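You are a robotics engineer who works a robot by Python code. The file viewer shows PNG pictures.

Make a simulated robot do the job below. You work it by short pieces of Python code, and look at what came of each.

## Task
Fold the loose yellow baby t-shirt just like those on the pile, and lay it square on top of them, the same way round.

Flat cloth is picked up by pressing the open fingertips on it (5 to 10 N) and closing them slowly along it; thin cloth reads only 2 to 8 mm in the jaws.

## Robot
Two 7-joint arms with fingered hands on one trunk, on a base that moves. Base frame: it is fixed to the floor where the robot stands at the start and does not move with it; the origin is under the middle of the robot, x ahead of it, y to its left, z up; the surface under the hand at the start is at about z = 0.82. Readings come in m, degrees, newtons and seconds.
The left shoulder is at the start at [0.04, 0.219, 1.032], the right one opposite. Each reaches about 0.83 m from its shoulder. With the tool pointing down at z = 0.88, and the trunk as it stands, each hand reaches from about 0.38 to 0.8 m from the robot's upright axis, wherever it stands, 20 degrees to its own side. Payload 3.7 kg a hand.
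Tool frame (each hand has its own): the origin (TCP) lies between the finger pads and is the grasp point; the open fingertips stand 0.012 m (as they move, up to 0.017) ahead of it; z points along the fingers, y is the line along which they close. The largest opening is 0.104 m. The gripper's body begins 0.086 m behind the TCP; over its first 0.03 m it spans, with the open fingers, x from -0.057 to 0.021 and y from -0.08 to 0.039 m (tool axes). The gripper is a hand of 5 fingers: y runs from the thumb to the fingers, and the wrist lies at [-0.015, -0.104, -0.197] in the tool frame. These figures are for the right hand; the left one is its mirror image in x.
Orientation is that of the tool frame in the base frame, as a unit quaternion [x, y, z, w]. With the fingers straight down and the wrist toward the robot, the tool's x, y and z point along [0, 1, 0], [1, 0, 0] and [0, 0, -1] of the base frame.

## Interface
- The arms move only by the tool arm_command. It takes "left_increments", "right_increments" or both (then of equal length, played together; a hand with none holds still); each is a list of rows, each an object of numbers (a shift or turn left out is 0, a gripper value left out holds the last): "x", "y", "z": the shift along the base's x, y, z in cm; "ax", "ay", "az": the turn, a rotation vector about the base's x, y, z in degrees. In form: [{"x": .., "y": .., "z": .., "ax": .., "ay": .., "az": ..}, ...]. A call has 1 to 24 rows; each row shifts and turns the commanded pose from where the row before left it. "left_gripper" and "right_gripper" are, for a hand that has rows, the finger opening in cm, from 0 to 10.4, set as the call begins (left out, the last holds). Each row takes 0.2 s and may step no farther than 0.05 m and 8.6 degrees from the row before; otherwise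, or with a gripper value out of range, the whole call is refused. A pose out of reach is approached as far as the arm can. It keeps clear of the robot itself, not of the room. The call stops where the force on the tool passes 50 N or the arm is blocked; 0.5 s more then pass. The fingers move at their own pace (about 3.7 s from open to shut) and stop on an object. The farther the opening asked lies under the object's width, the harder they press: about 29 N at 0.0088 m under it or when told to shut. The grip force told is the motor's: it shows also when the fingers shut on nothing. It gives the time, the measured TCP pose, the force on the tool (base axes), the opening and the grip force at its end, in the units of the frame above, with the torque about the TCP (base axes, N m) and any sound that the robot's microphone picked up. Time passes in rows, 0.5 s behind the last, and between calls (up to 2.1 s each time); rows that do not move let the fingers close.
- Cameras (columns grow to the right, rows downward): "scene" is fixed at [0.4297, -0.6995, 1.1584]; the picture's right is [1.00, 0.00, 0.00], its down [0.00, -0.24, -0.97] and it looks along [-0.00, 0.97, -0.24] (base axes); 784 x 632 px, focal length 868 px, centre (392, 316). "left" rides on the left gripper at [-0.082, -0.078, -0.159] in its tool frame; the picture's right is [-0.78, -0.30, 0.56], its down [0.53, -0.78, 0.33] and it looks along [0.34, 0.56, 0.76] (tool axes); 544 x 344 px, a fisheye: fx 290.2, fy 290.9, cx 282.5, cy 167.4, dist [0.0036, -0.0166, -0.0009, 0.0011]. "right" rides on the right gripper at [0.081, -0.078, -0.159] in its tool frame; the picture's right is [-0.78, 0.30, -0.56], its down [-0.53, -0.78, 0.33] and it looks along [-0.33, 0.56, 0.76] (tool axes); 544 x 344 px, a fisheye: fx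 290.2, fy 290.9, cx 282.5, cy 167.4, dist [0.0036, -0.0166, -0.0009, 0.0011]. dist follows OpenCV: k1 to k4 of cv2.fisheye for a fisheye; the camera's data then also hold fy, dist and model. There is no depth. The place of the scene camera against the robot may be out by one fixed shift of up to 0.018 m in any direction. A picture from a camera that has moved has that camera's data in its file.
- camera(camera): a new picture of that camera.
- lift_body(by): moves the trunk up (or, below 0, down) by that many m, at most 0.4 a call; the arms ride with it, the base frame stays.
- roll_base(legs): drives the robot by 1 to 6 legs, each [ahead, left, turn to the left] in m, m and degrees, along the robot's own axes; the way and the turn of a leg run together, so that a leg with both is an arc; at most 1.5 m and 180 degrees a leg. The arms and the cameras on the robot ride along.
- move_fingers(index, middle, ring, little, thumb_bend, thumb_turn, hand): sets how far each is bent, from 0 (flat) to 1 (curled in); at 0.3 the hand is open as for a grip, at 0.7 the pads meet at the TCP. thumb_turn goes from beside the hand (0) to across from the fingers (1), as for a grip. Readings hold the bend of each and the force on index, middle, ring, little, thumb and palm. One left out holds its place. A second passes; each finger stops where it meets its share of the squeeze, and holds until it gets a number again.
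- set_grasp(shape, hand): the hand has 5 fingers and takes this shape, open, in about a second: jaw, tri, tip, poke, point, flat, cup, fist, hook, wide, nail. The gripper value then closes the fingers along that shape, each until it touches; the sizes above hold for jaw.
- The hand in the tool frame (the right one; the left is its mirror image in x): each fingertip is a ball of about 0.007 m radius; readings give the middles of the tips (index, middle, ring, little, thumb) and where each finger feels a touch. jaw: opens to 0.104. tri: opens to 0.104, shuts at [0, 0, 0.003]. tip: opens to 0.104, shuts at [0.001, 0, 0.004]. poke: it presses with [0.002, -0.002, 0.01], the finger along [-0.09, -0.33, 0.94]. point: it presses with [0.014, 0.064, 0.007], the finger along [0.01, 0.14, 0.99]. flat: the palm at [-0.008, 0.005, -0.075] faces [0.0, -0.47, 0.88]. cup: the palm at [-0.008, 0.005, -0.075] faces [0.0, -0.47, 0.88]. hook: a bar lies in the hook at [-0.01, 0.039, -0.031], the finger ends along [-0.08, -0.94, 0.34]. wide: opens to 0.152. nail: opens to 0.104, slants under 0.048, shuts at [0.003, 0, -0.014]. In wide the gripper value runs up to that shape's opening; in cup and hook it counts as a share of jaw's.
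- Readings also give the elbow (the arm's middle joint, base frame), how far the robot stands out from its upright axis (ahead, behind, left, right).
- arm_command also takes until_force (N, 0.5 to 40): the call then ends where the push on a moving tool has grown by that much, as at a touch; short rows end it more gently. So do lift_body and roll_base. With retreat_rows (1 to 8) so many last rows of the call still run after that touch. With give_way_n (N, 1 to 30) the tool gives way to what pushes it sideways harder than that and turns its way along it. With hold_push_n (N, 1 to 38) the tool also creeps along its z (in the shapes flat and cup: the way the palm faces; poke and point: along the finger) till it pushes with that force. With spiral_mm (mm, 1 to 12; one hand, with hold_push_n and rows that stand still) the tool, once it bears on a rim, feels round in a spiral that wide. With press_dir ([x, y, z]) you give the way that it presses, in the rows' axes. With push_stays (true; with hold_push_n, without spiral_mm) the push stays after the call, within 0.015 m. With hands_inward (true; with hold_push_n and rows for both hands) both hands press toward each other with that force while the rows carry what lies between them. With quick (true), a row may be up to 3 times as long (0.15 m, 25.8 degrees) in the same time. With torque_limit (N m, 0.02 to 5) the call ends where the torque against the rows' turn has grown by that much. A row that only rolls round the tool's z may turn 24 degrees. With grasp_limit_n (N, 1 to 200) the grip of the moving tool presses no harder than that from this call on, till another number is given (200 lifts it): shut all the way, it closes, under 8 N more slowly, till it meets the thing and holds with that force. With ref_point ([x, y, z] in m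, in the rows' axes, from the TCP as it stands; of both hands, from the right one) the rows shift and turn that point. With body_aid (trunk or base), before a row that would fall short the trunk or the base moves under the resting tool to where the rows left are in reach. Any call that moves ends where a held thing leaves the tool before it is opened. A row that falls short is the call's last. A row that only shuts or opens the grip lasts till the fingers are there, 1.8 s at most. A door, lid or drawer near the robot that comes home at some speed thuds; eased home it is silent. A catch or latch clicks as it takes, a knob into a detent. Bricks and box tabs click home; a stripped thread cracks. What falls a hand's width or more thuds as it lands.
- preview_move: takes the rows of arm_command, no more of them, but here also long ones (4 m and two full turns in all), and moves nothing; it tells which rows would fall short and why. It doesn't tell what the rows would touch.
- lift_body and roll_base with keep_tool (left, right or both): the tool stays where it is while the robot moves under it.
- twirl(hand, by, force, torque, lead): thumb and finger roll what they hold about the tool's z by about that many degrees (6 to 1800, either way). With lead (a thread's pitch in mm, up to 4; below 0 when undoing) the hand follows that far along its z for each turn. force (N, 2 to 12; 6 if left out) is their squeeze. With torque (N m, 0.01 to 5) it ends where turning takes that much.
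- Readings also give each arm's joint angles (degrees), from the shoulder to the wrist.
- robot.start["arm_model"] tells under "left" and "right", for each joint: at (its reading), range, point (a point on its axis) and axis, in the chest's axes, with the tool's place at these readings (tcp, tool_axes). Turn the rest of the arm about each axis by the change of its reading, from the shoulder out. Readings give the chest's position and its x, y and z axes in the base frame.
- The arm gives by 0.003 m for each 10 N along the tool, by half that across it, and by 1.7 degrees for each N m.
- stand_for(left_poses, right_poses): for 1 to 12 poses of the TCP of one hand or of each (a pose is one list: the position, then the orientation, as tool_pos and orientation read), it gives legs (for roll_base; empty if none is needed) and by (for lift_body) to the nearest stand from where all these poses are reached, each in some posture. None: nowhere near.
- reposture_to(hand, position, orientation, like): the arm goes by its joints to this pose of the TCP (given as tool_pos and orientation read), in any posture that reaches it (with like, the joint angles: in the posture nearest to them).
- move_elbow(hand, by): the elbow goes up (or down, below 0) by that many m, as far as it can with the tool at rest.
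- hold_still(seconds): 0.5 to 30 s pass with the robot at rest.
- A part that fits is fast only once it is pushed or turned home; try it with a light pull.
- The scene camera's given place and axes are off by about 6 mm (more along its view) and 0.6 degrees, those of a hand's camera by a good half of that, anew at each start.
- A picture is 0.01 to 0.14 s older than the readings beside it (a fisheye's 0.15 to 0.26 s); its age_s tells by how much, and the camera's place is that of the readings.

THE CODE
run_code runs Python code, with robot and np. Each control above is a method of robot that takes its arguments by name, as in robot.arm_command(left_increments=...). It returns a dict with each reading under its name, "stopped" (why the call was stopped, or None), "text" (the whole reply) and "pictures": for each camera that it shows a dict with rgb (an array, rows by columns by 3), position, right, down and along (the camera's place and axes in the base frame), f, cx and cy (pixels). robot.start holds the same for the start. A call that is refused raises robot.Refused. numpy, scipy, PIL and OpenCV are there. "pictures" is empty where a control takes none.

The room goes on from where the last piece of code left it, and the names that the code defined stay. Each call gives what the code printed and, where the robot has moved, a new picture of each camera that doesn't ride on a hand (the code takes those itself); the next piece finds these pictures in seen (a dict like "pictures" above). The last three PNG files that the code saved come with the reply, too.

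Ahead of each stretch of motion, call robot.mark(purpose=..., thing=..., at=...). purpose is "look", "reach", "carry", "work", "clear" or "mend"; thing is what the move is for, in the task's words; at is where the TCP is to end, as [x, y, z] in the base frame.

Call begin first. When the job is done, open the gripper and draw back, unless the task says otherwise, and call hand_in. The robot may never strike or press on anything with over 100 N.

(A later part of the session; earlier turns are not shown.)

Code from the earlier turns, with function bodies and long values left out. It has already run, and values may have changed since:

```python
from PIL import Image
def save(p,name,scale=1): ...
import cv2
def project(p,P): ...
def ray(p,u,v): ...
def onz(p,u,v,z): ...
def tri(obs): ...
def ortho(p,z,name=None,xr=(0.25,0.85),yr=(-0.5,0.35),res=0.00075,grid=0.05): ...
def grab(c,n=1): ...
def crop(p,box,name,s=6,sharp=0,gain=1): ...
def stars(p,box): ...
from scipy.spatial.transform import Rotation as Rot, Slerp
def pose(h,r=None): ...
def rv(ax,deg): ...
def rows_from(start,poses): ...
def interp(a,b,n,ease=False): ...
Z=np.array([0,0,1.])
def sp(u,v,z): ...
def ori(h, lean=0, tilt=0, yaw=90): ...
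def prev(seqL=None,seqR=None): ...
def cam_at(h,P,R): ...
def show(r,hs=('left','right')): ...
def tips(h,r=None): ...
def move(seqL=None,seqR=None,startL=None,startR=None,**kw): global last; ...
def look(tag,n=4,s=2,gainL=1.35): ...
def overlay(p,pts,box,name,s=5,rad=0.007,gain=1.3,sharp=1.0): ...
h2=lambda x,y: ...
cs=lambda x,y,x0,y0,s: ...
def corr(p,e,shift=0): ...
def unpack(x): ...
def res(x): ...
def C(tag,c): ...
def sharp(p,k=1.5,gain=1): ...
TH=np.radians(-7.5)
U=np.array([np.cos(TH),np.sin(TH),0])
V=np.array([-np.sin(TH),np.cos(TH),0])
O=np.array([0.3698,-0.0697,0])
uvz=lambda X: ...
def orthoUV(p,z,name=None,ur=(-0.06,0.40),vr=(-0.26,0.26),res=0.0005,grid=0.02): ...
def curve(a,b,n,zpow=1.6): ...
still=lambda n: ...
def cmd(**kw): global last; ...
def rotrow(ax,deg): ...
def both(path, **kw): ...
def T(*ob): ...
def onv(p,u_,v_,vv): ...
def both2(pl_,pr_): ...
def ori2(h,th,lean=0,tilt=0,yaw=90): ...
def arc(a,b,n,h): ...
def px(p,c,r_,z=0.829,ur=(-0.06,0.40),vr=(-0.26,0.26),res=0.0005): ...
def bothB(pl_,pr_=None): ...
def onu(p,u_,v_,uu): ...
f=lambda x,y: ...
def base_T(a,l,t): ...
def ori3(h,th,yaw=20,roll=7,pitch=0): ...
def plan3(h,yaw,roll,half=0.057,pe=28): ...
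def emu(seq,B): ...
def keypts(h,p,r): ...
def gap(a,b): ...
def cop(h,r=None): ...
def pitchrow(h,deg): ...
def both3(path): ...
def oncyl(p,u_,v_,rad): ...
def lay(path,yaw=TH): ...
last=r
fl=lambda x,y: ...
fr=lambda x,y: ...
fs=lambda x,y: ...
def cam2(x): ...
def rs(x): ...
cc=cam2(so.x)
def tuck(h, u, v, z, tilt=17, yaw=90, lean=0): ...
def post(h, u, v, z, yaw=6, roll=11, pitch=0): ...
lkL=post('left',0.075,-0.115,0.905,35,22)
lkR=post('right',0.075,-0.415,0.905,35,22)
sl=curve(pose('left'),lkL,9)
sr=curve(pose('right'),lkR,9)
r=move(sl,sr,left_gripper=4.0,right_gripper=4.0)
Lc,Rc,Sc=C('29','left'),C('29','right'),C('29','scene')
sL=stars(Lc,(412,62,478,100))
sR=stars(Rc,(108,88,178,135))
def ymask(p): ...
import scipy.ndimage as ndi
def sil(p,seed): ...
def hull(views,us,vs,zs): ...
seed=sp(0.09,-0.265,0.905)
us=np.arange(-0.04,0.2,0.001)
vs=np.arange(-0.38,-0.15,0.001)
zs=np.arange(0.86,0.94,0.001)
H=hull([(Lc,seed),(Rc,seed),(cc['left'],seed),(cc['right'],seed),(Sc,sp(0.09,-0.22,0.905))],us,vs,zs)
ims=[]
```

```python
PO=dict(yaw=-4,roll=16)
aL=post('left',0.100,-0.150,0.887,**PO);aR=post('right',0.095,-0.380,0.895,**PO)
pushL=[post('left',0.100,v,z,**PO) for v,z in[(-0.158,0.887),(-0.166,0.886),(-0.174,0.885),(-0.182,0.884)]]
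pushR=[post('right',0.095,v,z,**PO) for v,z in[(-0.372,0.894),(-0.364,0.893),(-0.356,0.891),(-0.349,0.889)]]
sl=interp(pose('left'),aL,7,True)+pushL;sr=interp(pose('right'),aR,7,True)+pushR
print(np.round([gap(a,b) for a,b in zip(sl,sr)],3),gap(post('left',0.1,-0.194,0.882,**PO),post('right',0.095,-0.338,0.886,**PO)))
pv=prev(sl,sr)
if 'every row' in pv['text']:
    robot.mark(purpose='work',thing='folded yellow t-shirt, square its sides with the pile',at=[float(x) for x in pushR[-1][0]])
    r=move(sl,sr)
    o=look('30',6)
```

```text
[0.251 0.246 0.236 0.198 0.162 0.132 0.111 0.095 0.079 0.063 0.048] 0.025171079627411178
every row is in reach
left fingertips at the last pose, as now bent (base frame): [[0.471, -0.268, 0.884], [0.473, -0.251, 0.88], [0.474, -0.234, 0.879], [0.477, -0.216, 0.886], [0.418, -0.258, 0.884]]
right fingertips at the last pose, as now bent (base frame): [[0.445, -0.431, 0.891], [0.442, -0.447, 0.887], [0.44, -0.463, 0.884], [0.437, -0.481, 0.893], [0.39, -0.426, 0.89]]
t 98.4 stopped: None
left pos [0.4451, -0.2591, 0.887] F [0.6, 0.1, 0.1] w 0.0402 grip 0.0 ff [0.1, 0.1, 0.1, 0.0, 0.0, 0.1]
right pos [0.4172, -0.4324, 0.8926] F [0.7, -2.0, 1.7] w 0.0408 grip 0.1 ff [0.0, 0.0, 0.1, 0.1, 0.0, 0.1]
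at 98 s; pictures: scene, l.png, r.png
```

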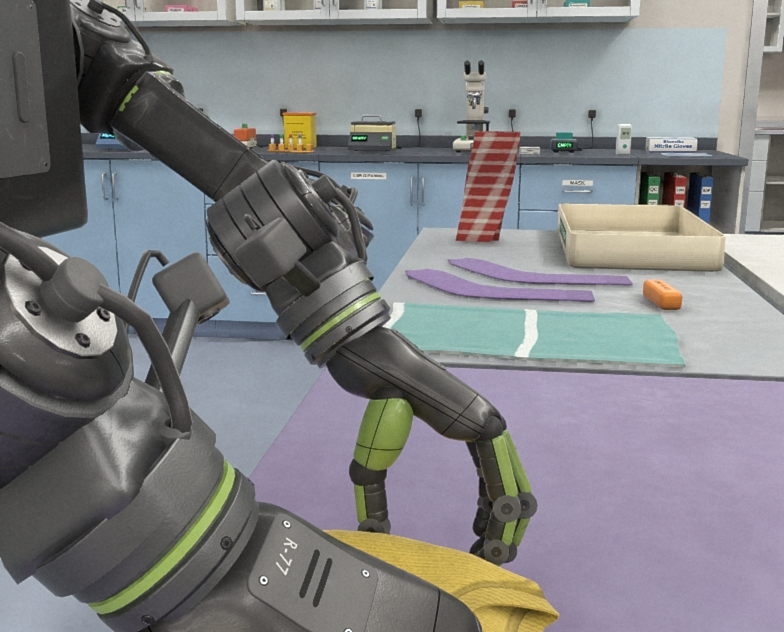

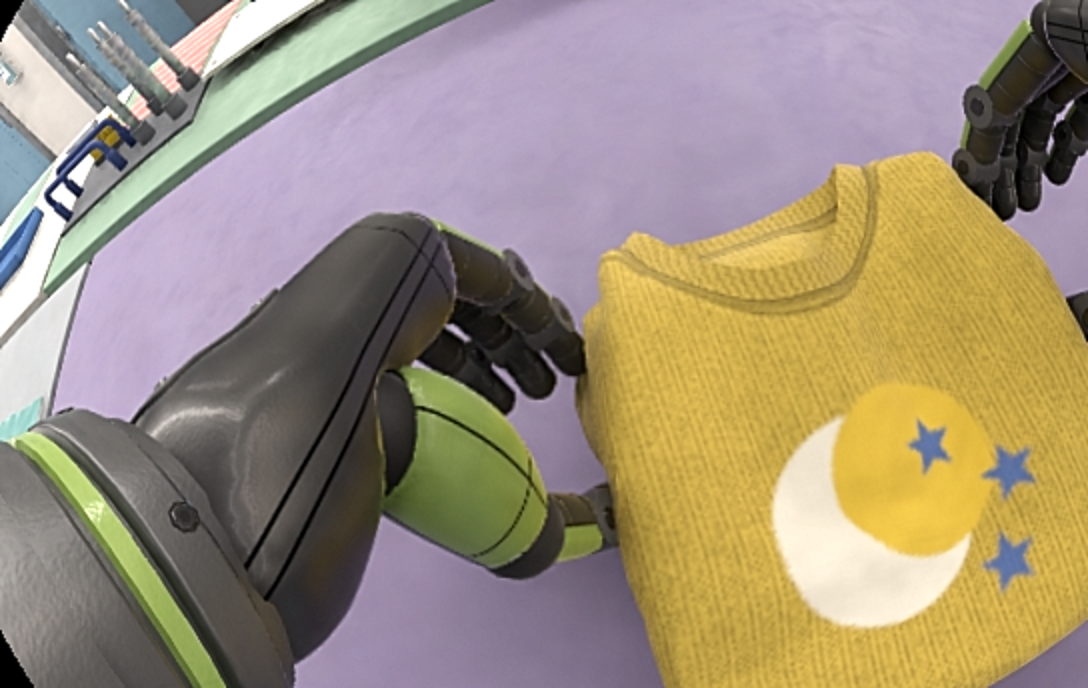

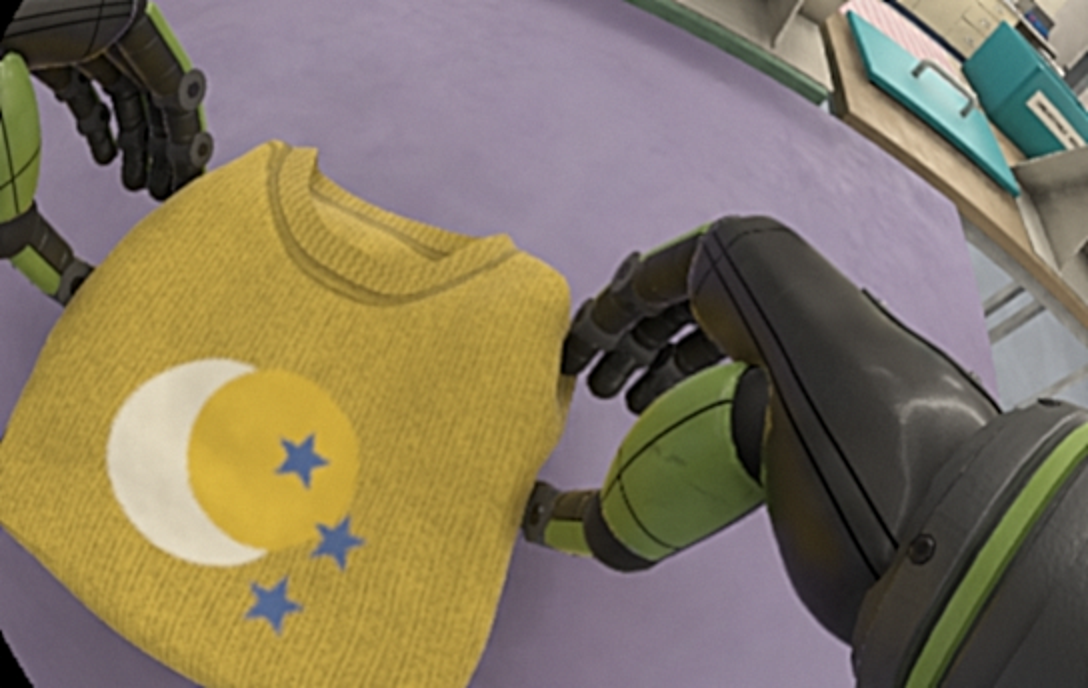

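```python
Lc,Rc,Sc=C('30','left'),C('30','right'),C('30','scene')
kw=dict(ur=(-0.04,0.22),vr=(-0.38,-0.15),res=0.00035)
def withpile(im,kw):
    im=im.copy();pts=np.array([[-0.002,-0.192],[0.10,-0.189],[0.148,-0.192],[0.158,-0.212],[0.169,-0.223],[0.161,-0.265],[0.169,-0.306],[0.157,-0.315],[0.148,-0.341],[0.10,-0.344],[0.0,-0.335],[-0.008,-0.265]])
    q=np.stack([(kw['vr'][1]-pts[:,1]),(kw['ur'][1]-pts[:,0])],1)/kw['res'];cv2.polylines(im,[q.astype(np.int32)],True,(255,0,0),1);return im
Image.fromarray(np.hstack([withpile(orthoUV(sharp(Lc,0.7,1.2),0.90,**kw),kw),withpile(orthoUV(sharp(Rc),0.90,**kw),kw)])).save('a.png')
print(cop('right'),last['right_wrist_torque'])
print('s1',T((Lc,*h2(929,445)),(Rc,*h2(301,460))),'colL',T((Lc,*h2(634,233)),(Rc,*h2(316,148)),(Sc,558,617)),'colR',T((Lc,*h2(836,165)),(Rc,*h2(508,234))))
crop(Sc,(300,490,620,632),'b.png',4,0.6,1.1)
print([onv(Sc,*q,-0.2) for q in[(330,530),(380,533),(430,543),(480,557),(530,582)]])
```

```text
[ 0.0315 -0.036   0.0204] [0.05, 0.04, 0.02]
s1 (array([ 0.0505, -0.2774,  0.8929]), [[-1.0, -3.5], [-1.6, 3.1]]) colL (array([ 0.1671, -0.2203,  0.8912]), [[1.5, -4.7], [-4.9, 2.3], [1.8, 2.0]]) colR (array([ 0.1747, -0.3116,  0.8757]), [[-0.9, -2.8], [-1.2, 2.7]])
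[array([ 0.0429, -0.2   ,  0.921 ]), array([ 0.0705, -0.2   ,  0.9214]), array([ 0.0978, -0.2   ,  0.9176]), array([ 0.1249, -0.2   ,  0.9115]), array([ 0.152 , -0.2   ,  0.8989])]
at 98 s; pictures: a.png, b.png
```

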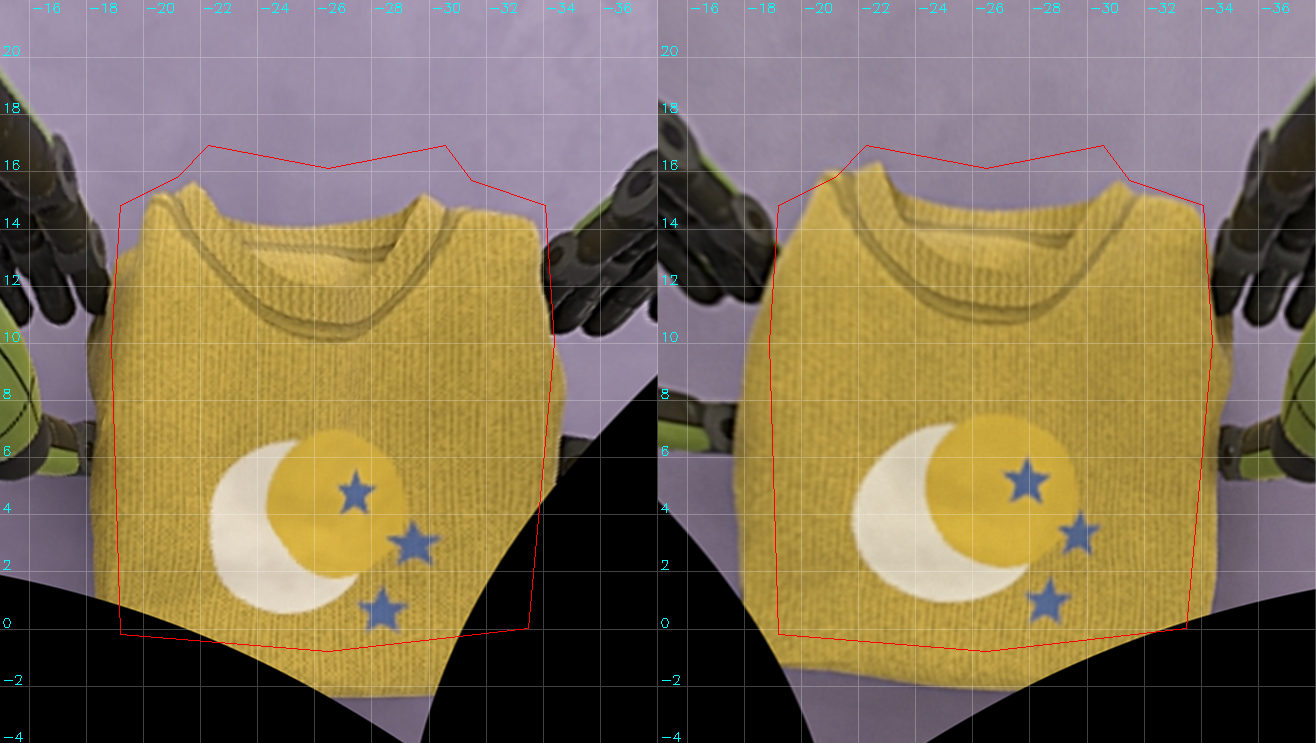

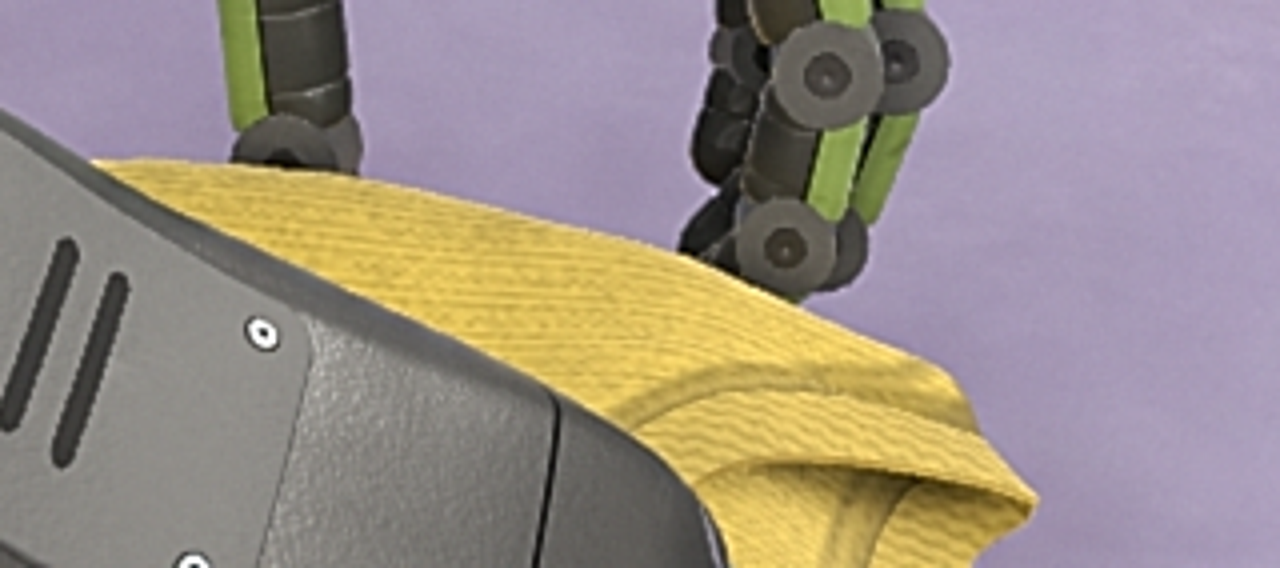

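```python
sl=[post('left',0.100,v,z,**PO) for v,z in[(-0.185,0.886),(-0.190,0.887),(-0.194,0.887)]]
sr=[post('right',0.095,v,z,**PO) for v,z in[(-0.348,0.894),(-0.344,0.896),(-0.339,0.896)]]
r=move(sl,sr,until_force=3)
o=look('31',4)
Lc,Rc=C('31','left'),C('31','right')
Image.fromarray(np.hstack([withpile(orthoUV(sharp(Lc,0.7,1.2),0.90,**kw),kw),withpile(orthoUV(sharp(Rc),0.90,**kw),kw)])).save('a.png')
```

```text
t 100.2 stopped: None
left pos [0.4446, -0.2714, 0.8891] F [0.6, 1.2, 1.0] w 0.0396 grip 0.1 ff [0.0, 0.0, 0.0, 0.0, 0.0, 0.1]
right pos [0.4194, -0.4219, 0.8982] F [0.5, -0.6, 0.7] w 0.0408 grip 0.0 ff [0.0, 0.1, 0.0, 0.0, 0.0, 0.1]
at 100 s; pictures: scene, l.png, r.png, a.png
```

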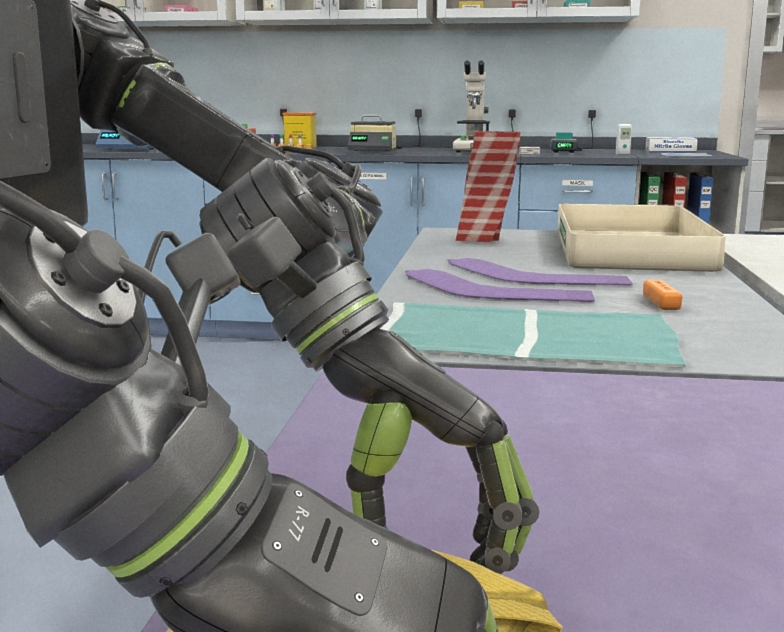

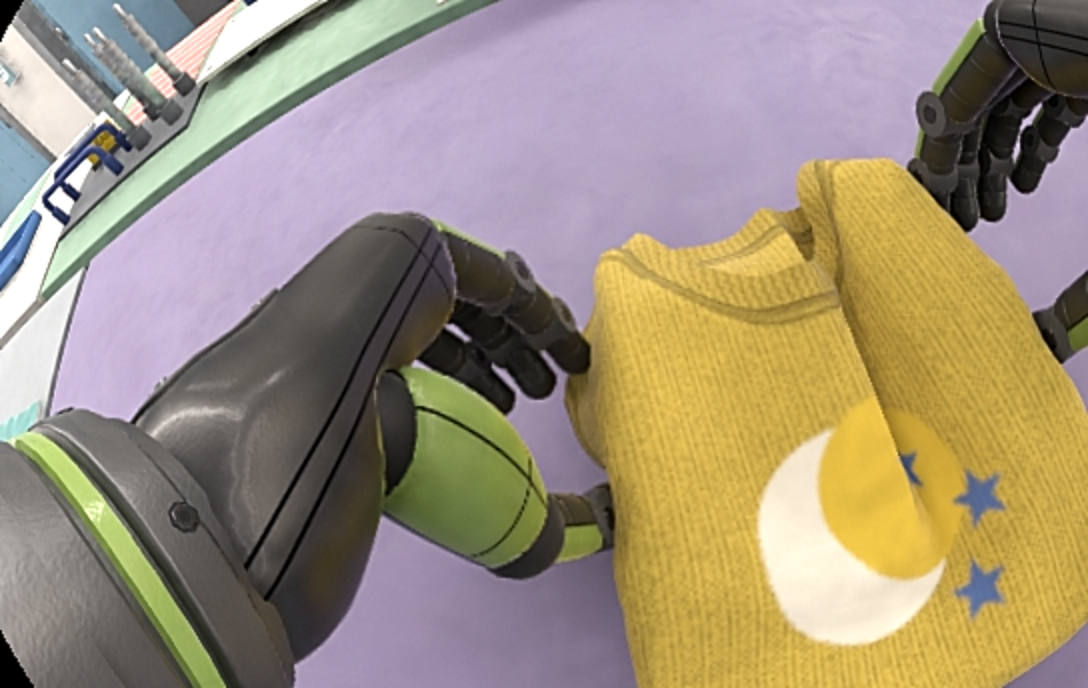

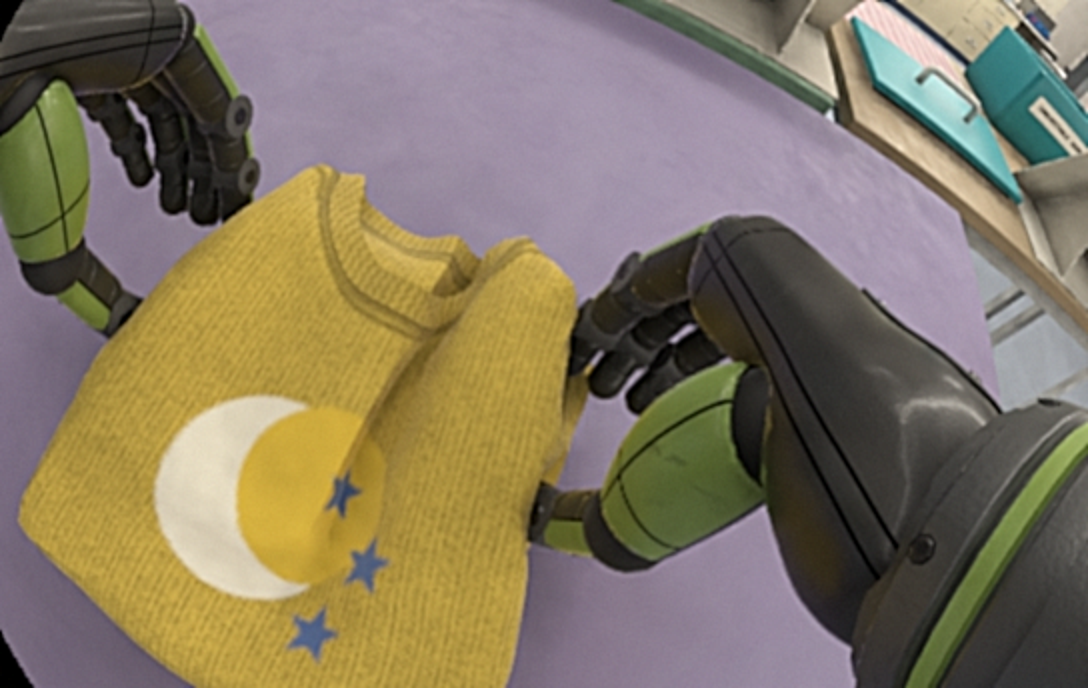

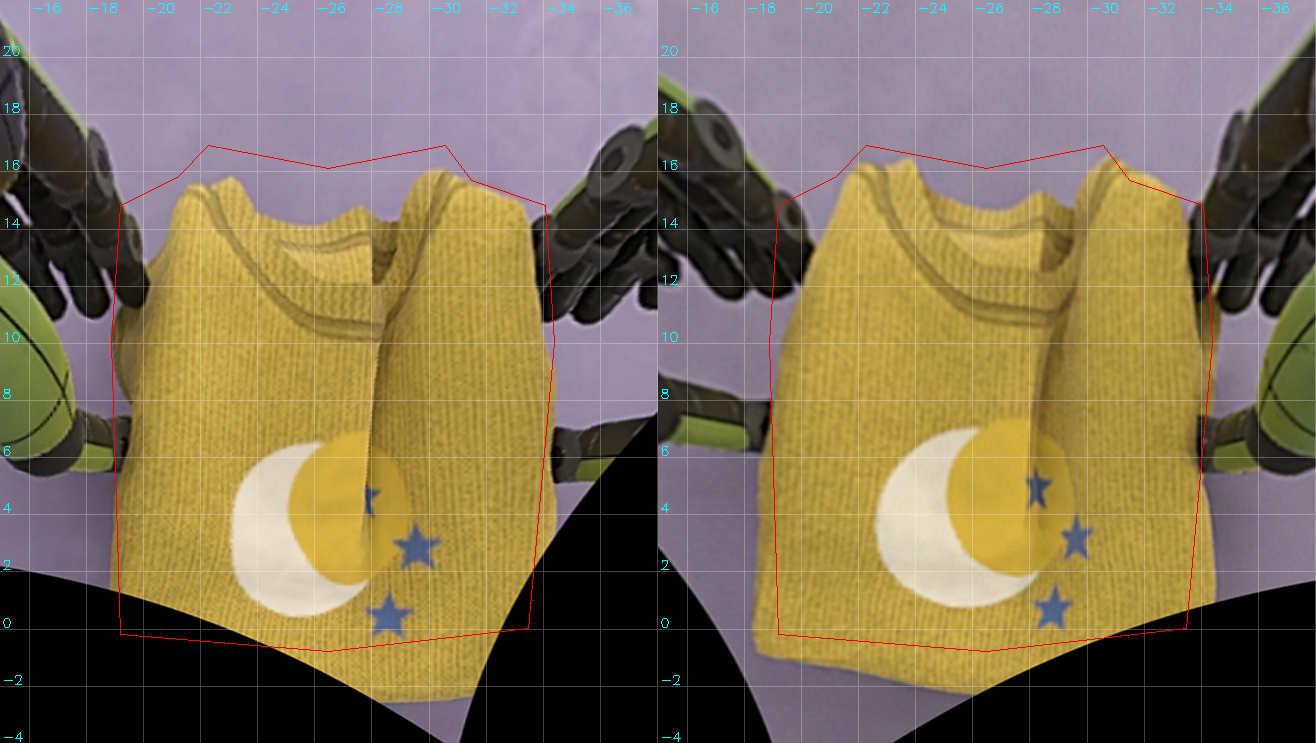

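```python
sl=[post('left',0.100,v,z,**PO) for v,z in[(-0.189,0.886),(-0.183,0.883),(-0.178,0.879),(-0.173,0.874),(-0.164,0.871),(-0.150,0.872),(-0.138,0.878)]]
sr=[post('right',0.095,v,z,**PO) for v,z in[(-0.344,0.895),(-0.350,0.892),(-0.355,0.888),(-0.360,0.883),(-0.368,0.879),(-0.381,0.879),(-0.393,0.884)]]
robot.mark(purpose='clear',thing='folded yellow t-shirt, its two sides',at=[float(x) for x in sr[-1][0]])
r=move(sl,sr)
o=look('32',6)
Lc,Rc=C('32','left'),C('32','right')
Image.fromarray(np.hstack([withpile(orthoUV(sharp(Lc,0.7,1.2),0.898,**kw),kw),withpile(orthoUV(sharp(Rc),0.898,**kw),kw)])).save('a.png')
```

```text
t 102.3 stopped: None
left pos [0.451, -0.2163, 0.8804] F [0.5, -0.1, 0.2] w 0.0412 grip 0.0 ff [0.1, 0.0, 0.0, 0.0, 0.0, 0.0]
right pos [0.4118, -0.4763, 0.8865] F [0.7, -0.2, 0.4] w 0.0408 grip 0.1 ff [0.0, 0.0, 0.1, 0.1, 0.0, 0.0]
at 102 s; pictures: scene, l.png, r.png, a.png
```

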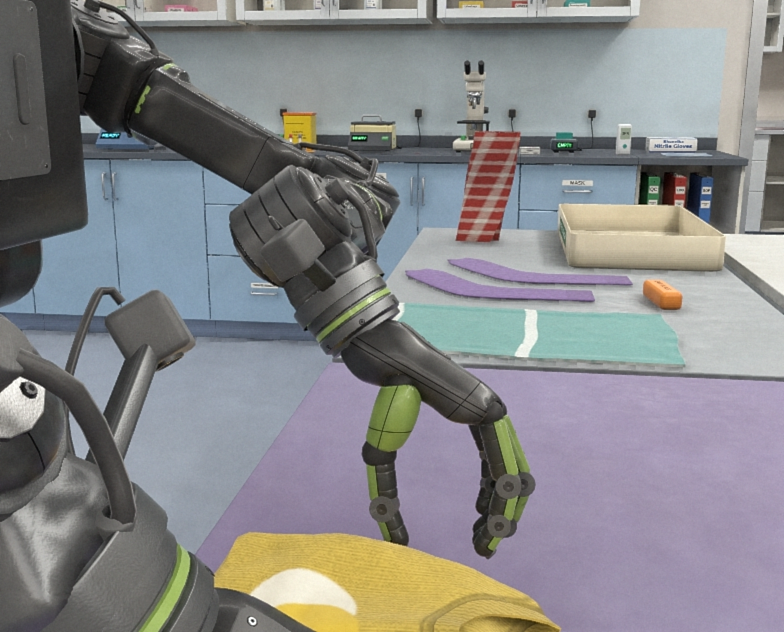

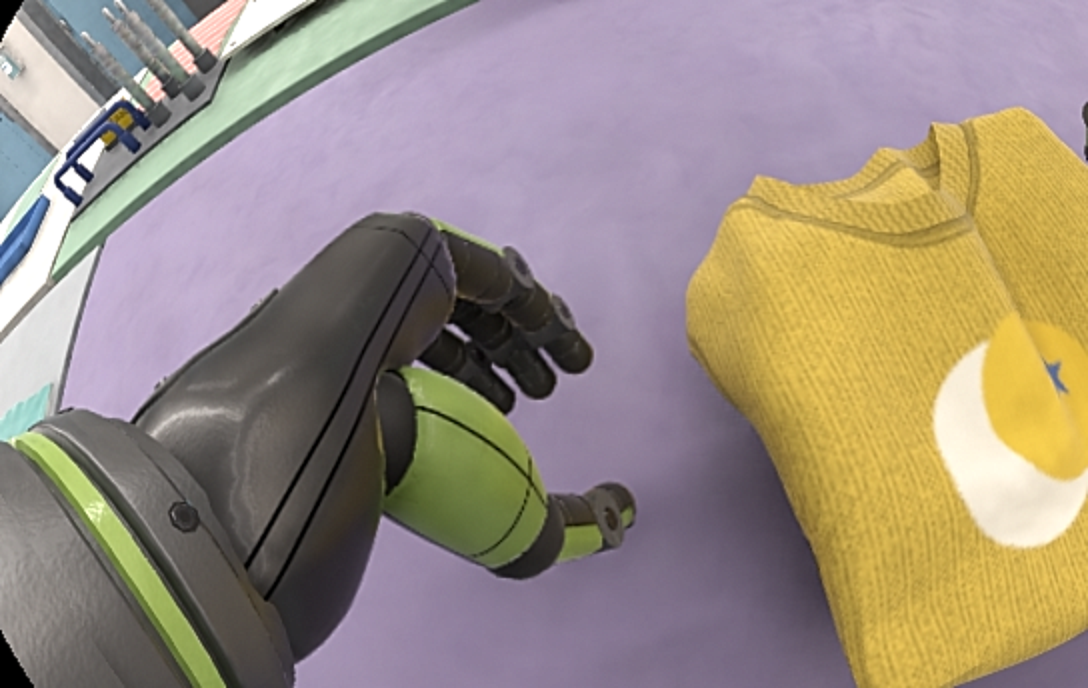

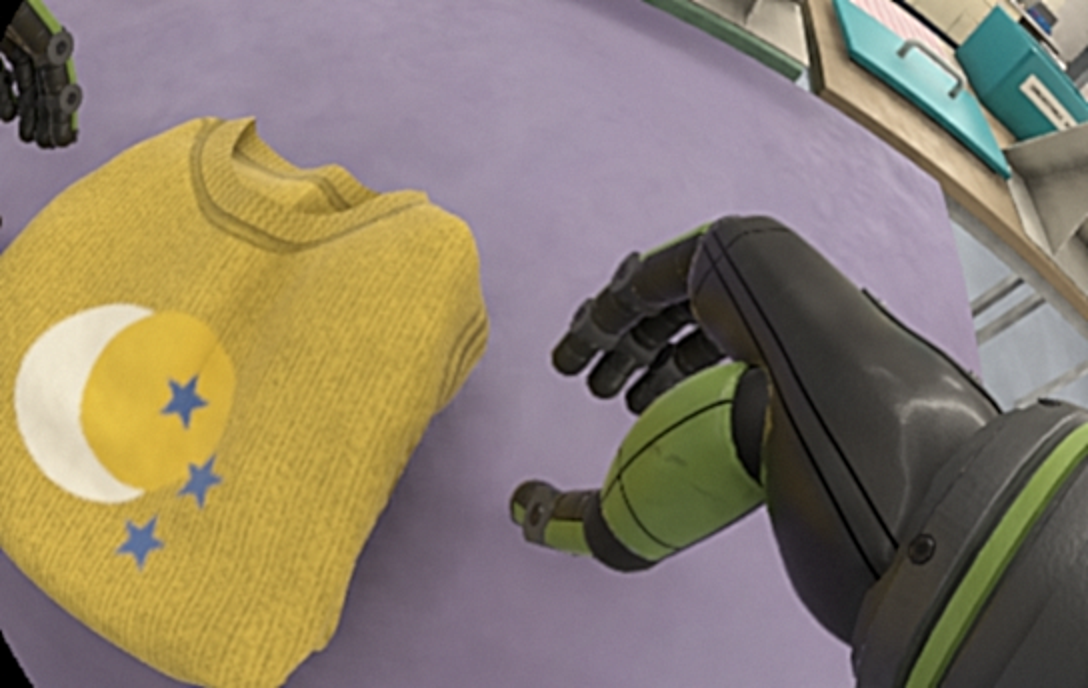

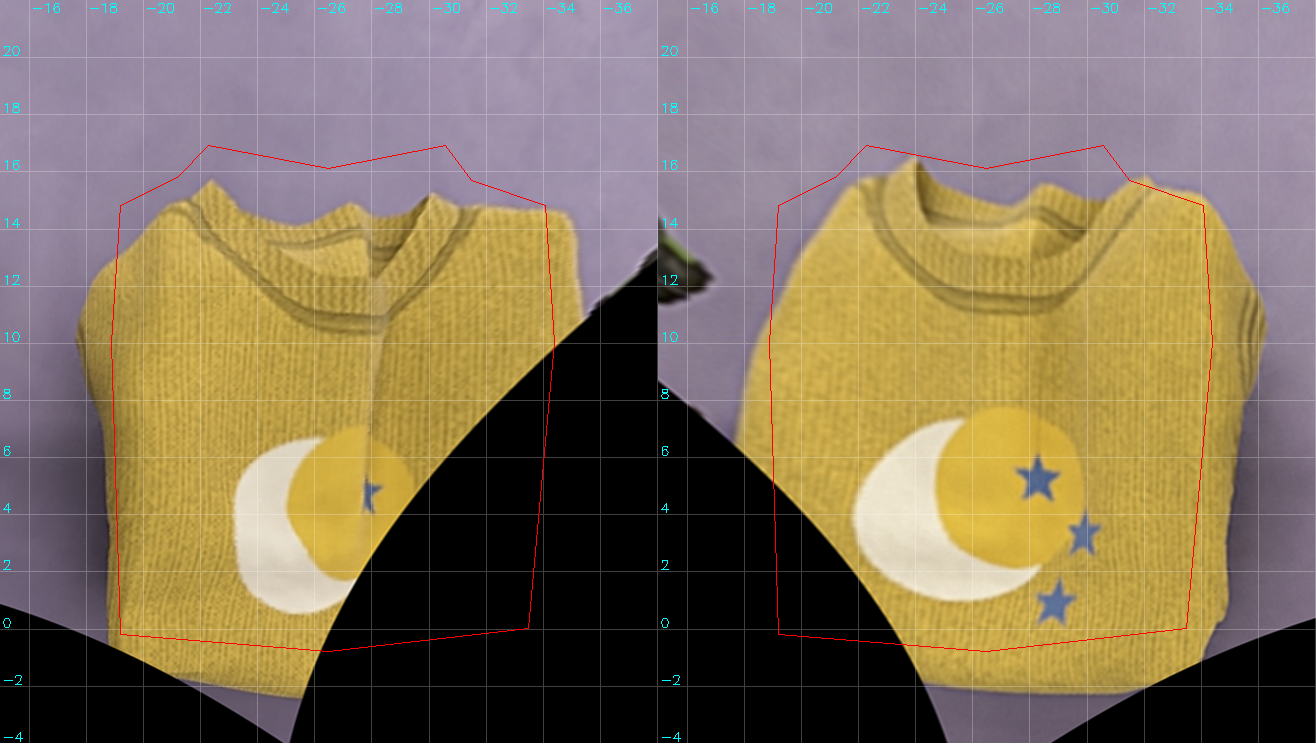

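```python
fL=post('left',0.045,-0.155,1.04,10,8);fR=post('right',0.045,-0.376,1.04,10,8)
def rise(a,b,n):
    s=Slerp([0,1],Rot.concatenate([a[1],b[1]]));out=[]
    for i in range(1,n+1):
        t=i/n;tz=np.sin(t*np.pi/2)*0.6+0.4*(3*t*t-2*t**3);th=t**2*(3-2*t)*t**0.5
        out.append((a[0]+(b[0]-a[0])*np.array([th,th,tz]),s(th)))
    return out
sl=rise(pose('left'),fL,10);sr=rise(pose('right'),fR,10)
print(np.round([gap(a,b) for a,b in zip(sl,sr)],3))
pv=prev(sl,sr)
if 'every row' in pv['text']:
    robot.mark(purpose='clear',thing='folded yellow t-shirt on the pile',at=[float(x) for x in fR[0]])
    r=move(sl,sr,left_gripper=10.4,right_gripper=10.4)
    o=look('33',8)
    Lc,Rc=C('33','left'),C('33','right')
    Image.fromarray(np.hstack([withpile(orthoUV(sharp(Lc,0.7,1.2),0.895,**kw),kw),withpile(orthoUV(sharp(Rc),0.895,**kw),kw)])).save('a.png')
```

```text
[0.137 0.135 0.132 0.127 0.12  0.114 0.107 0.101 0.096 0.092]
every row is in reach
left fingertips at the last pose, as now bent (base frame): [[0.419, -0.24, 1.041], [0.424, -0.224, 1.038], [0.429, -0.207, 1.039], [0.436, -0.192, 1.049], [0.368, -0.217, 1.04]]
right fingertips at the last pose, as now bent (base frame): [[0.392, -0.443, 1.04], [0.393, -0.46, 1.039], [0.395, -0.476, 1.039], [0.396, -0.493, 1.049], [0.338, -0.452, 1.04]]
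t 104.8 stopped: None
left pos [0.3952, -0.2261, 1.0437] F [0.6, 0.2, 0.1] w 0.0948 grip 0.1 ff [0.0, 0.0, 0.0, 0.1, 0.1, 0.1]
right pos [0.3653, -0.4517, 1.0432] F [0.0, -0.2, 0.0] w 0.0968 grip 0.0 ff [0.0, 0.0, 0.1, 0.0, 0.0, 0.0]
at 106 s; pictures: scene, l.png, r.png, a.png
```

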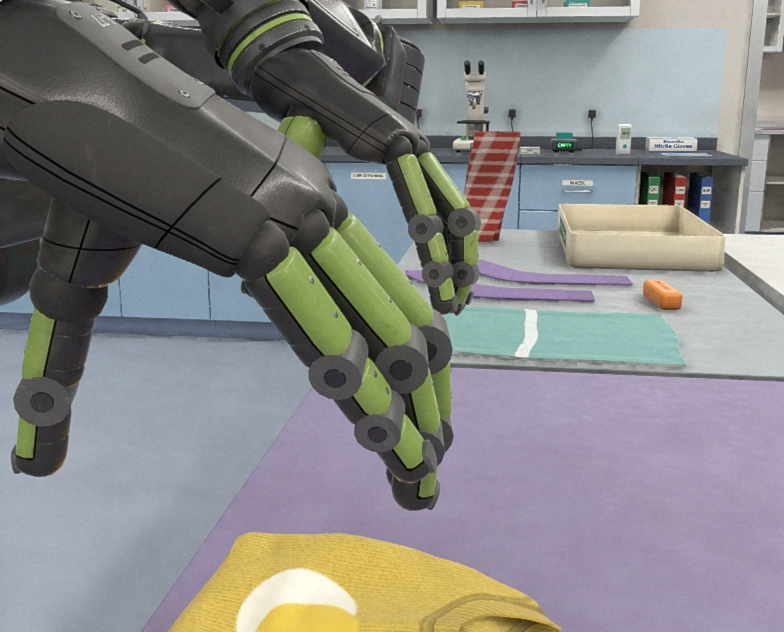

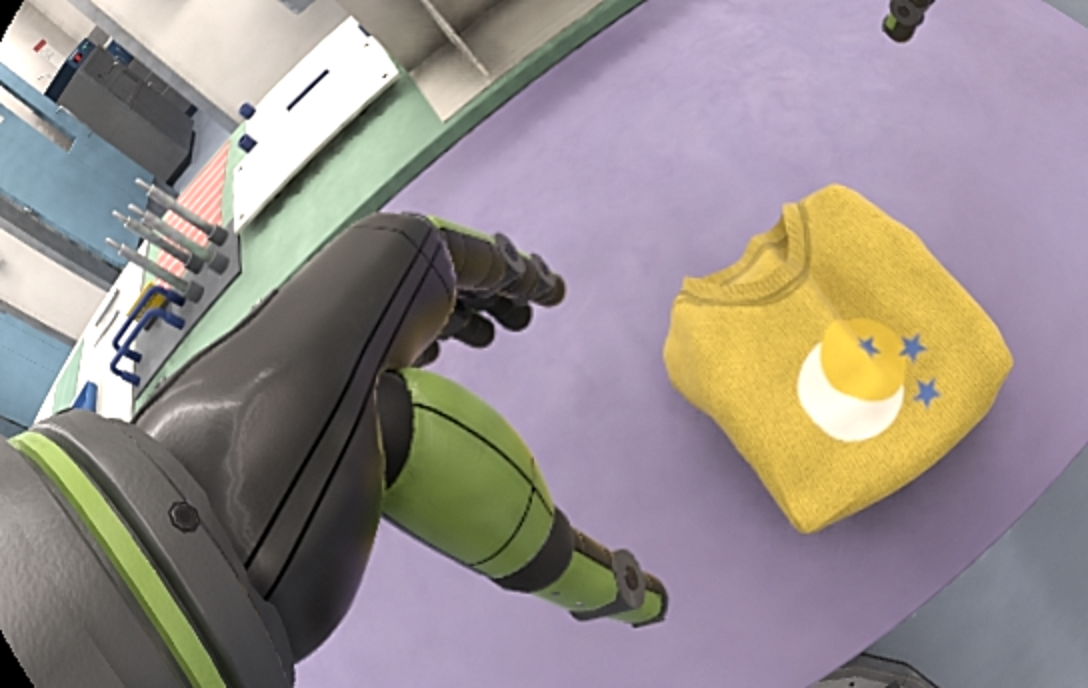

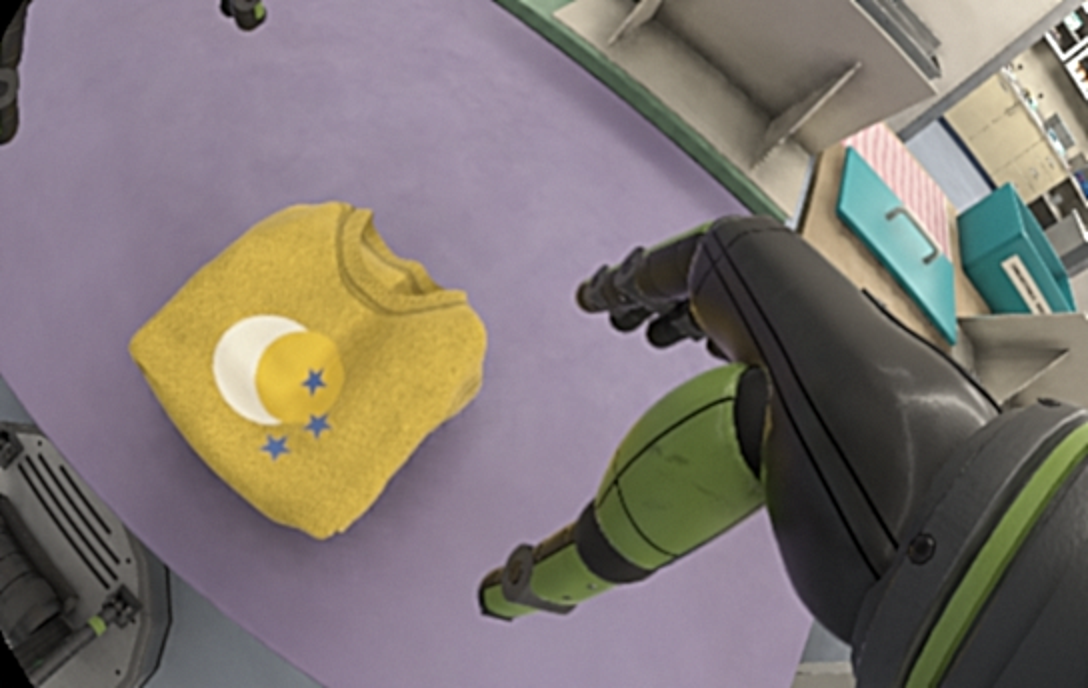

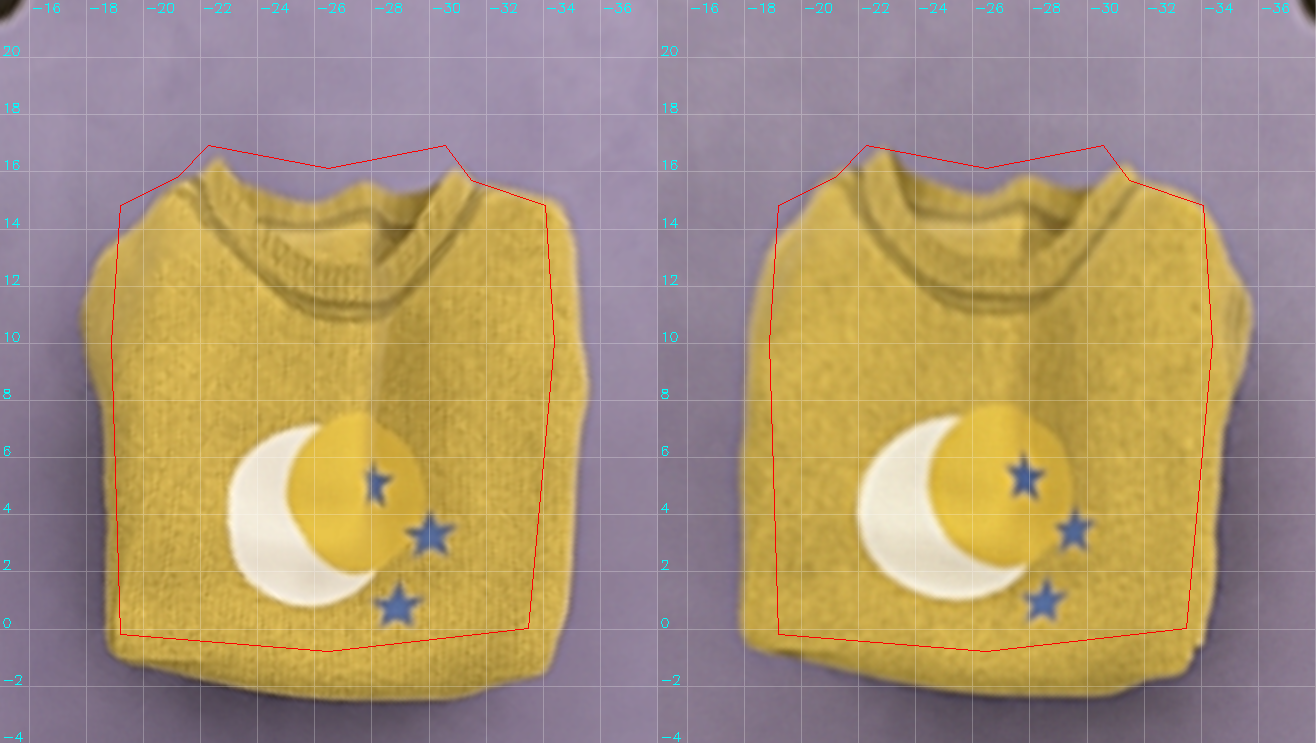

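Request:
hand_in()

```text
Handed in.
```

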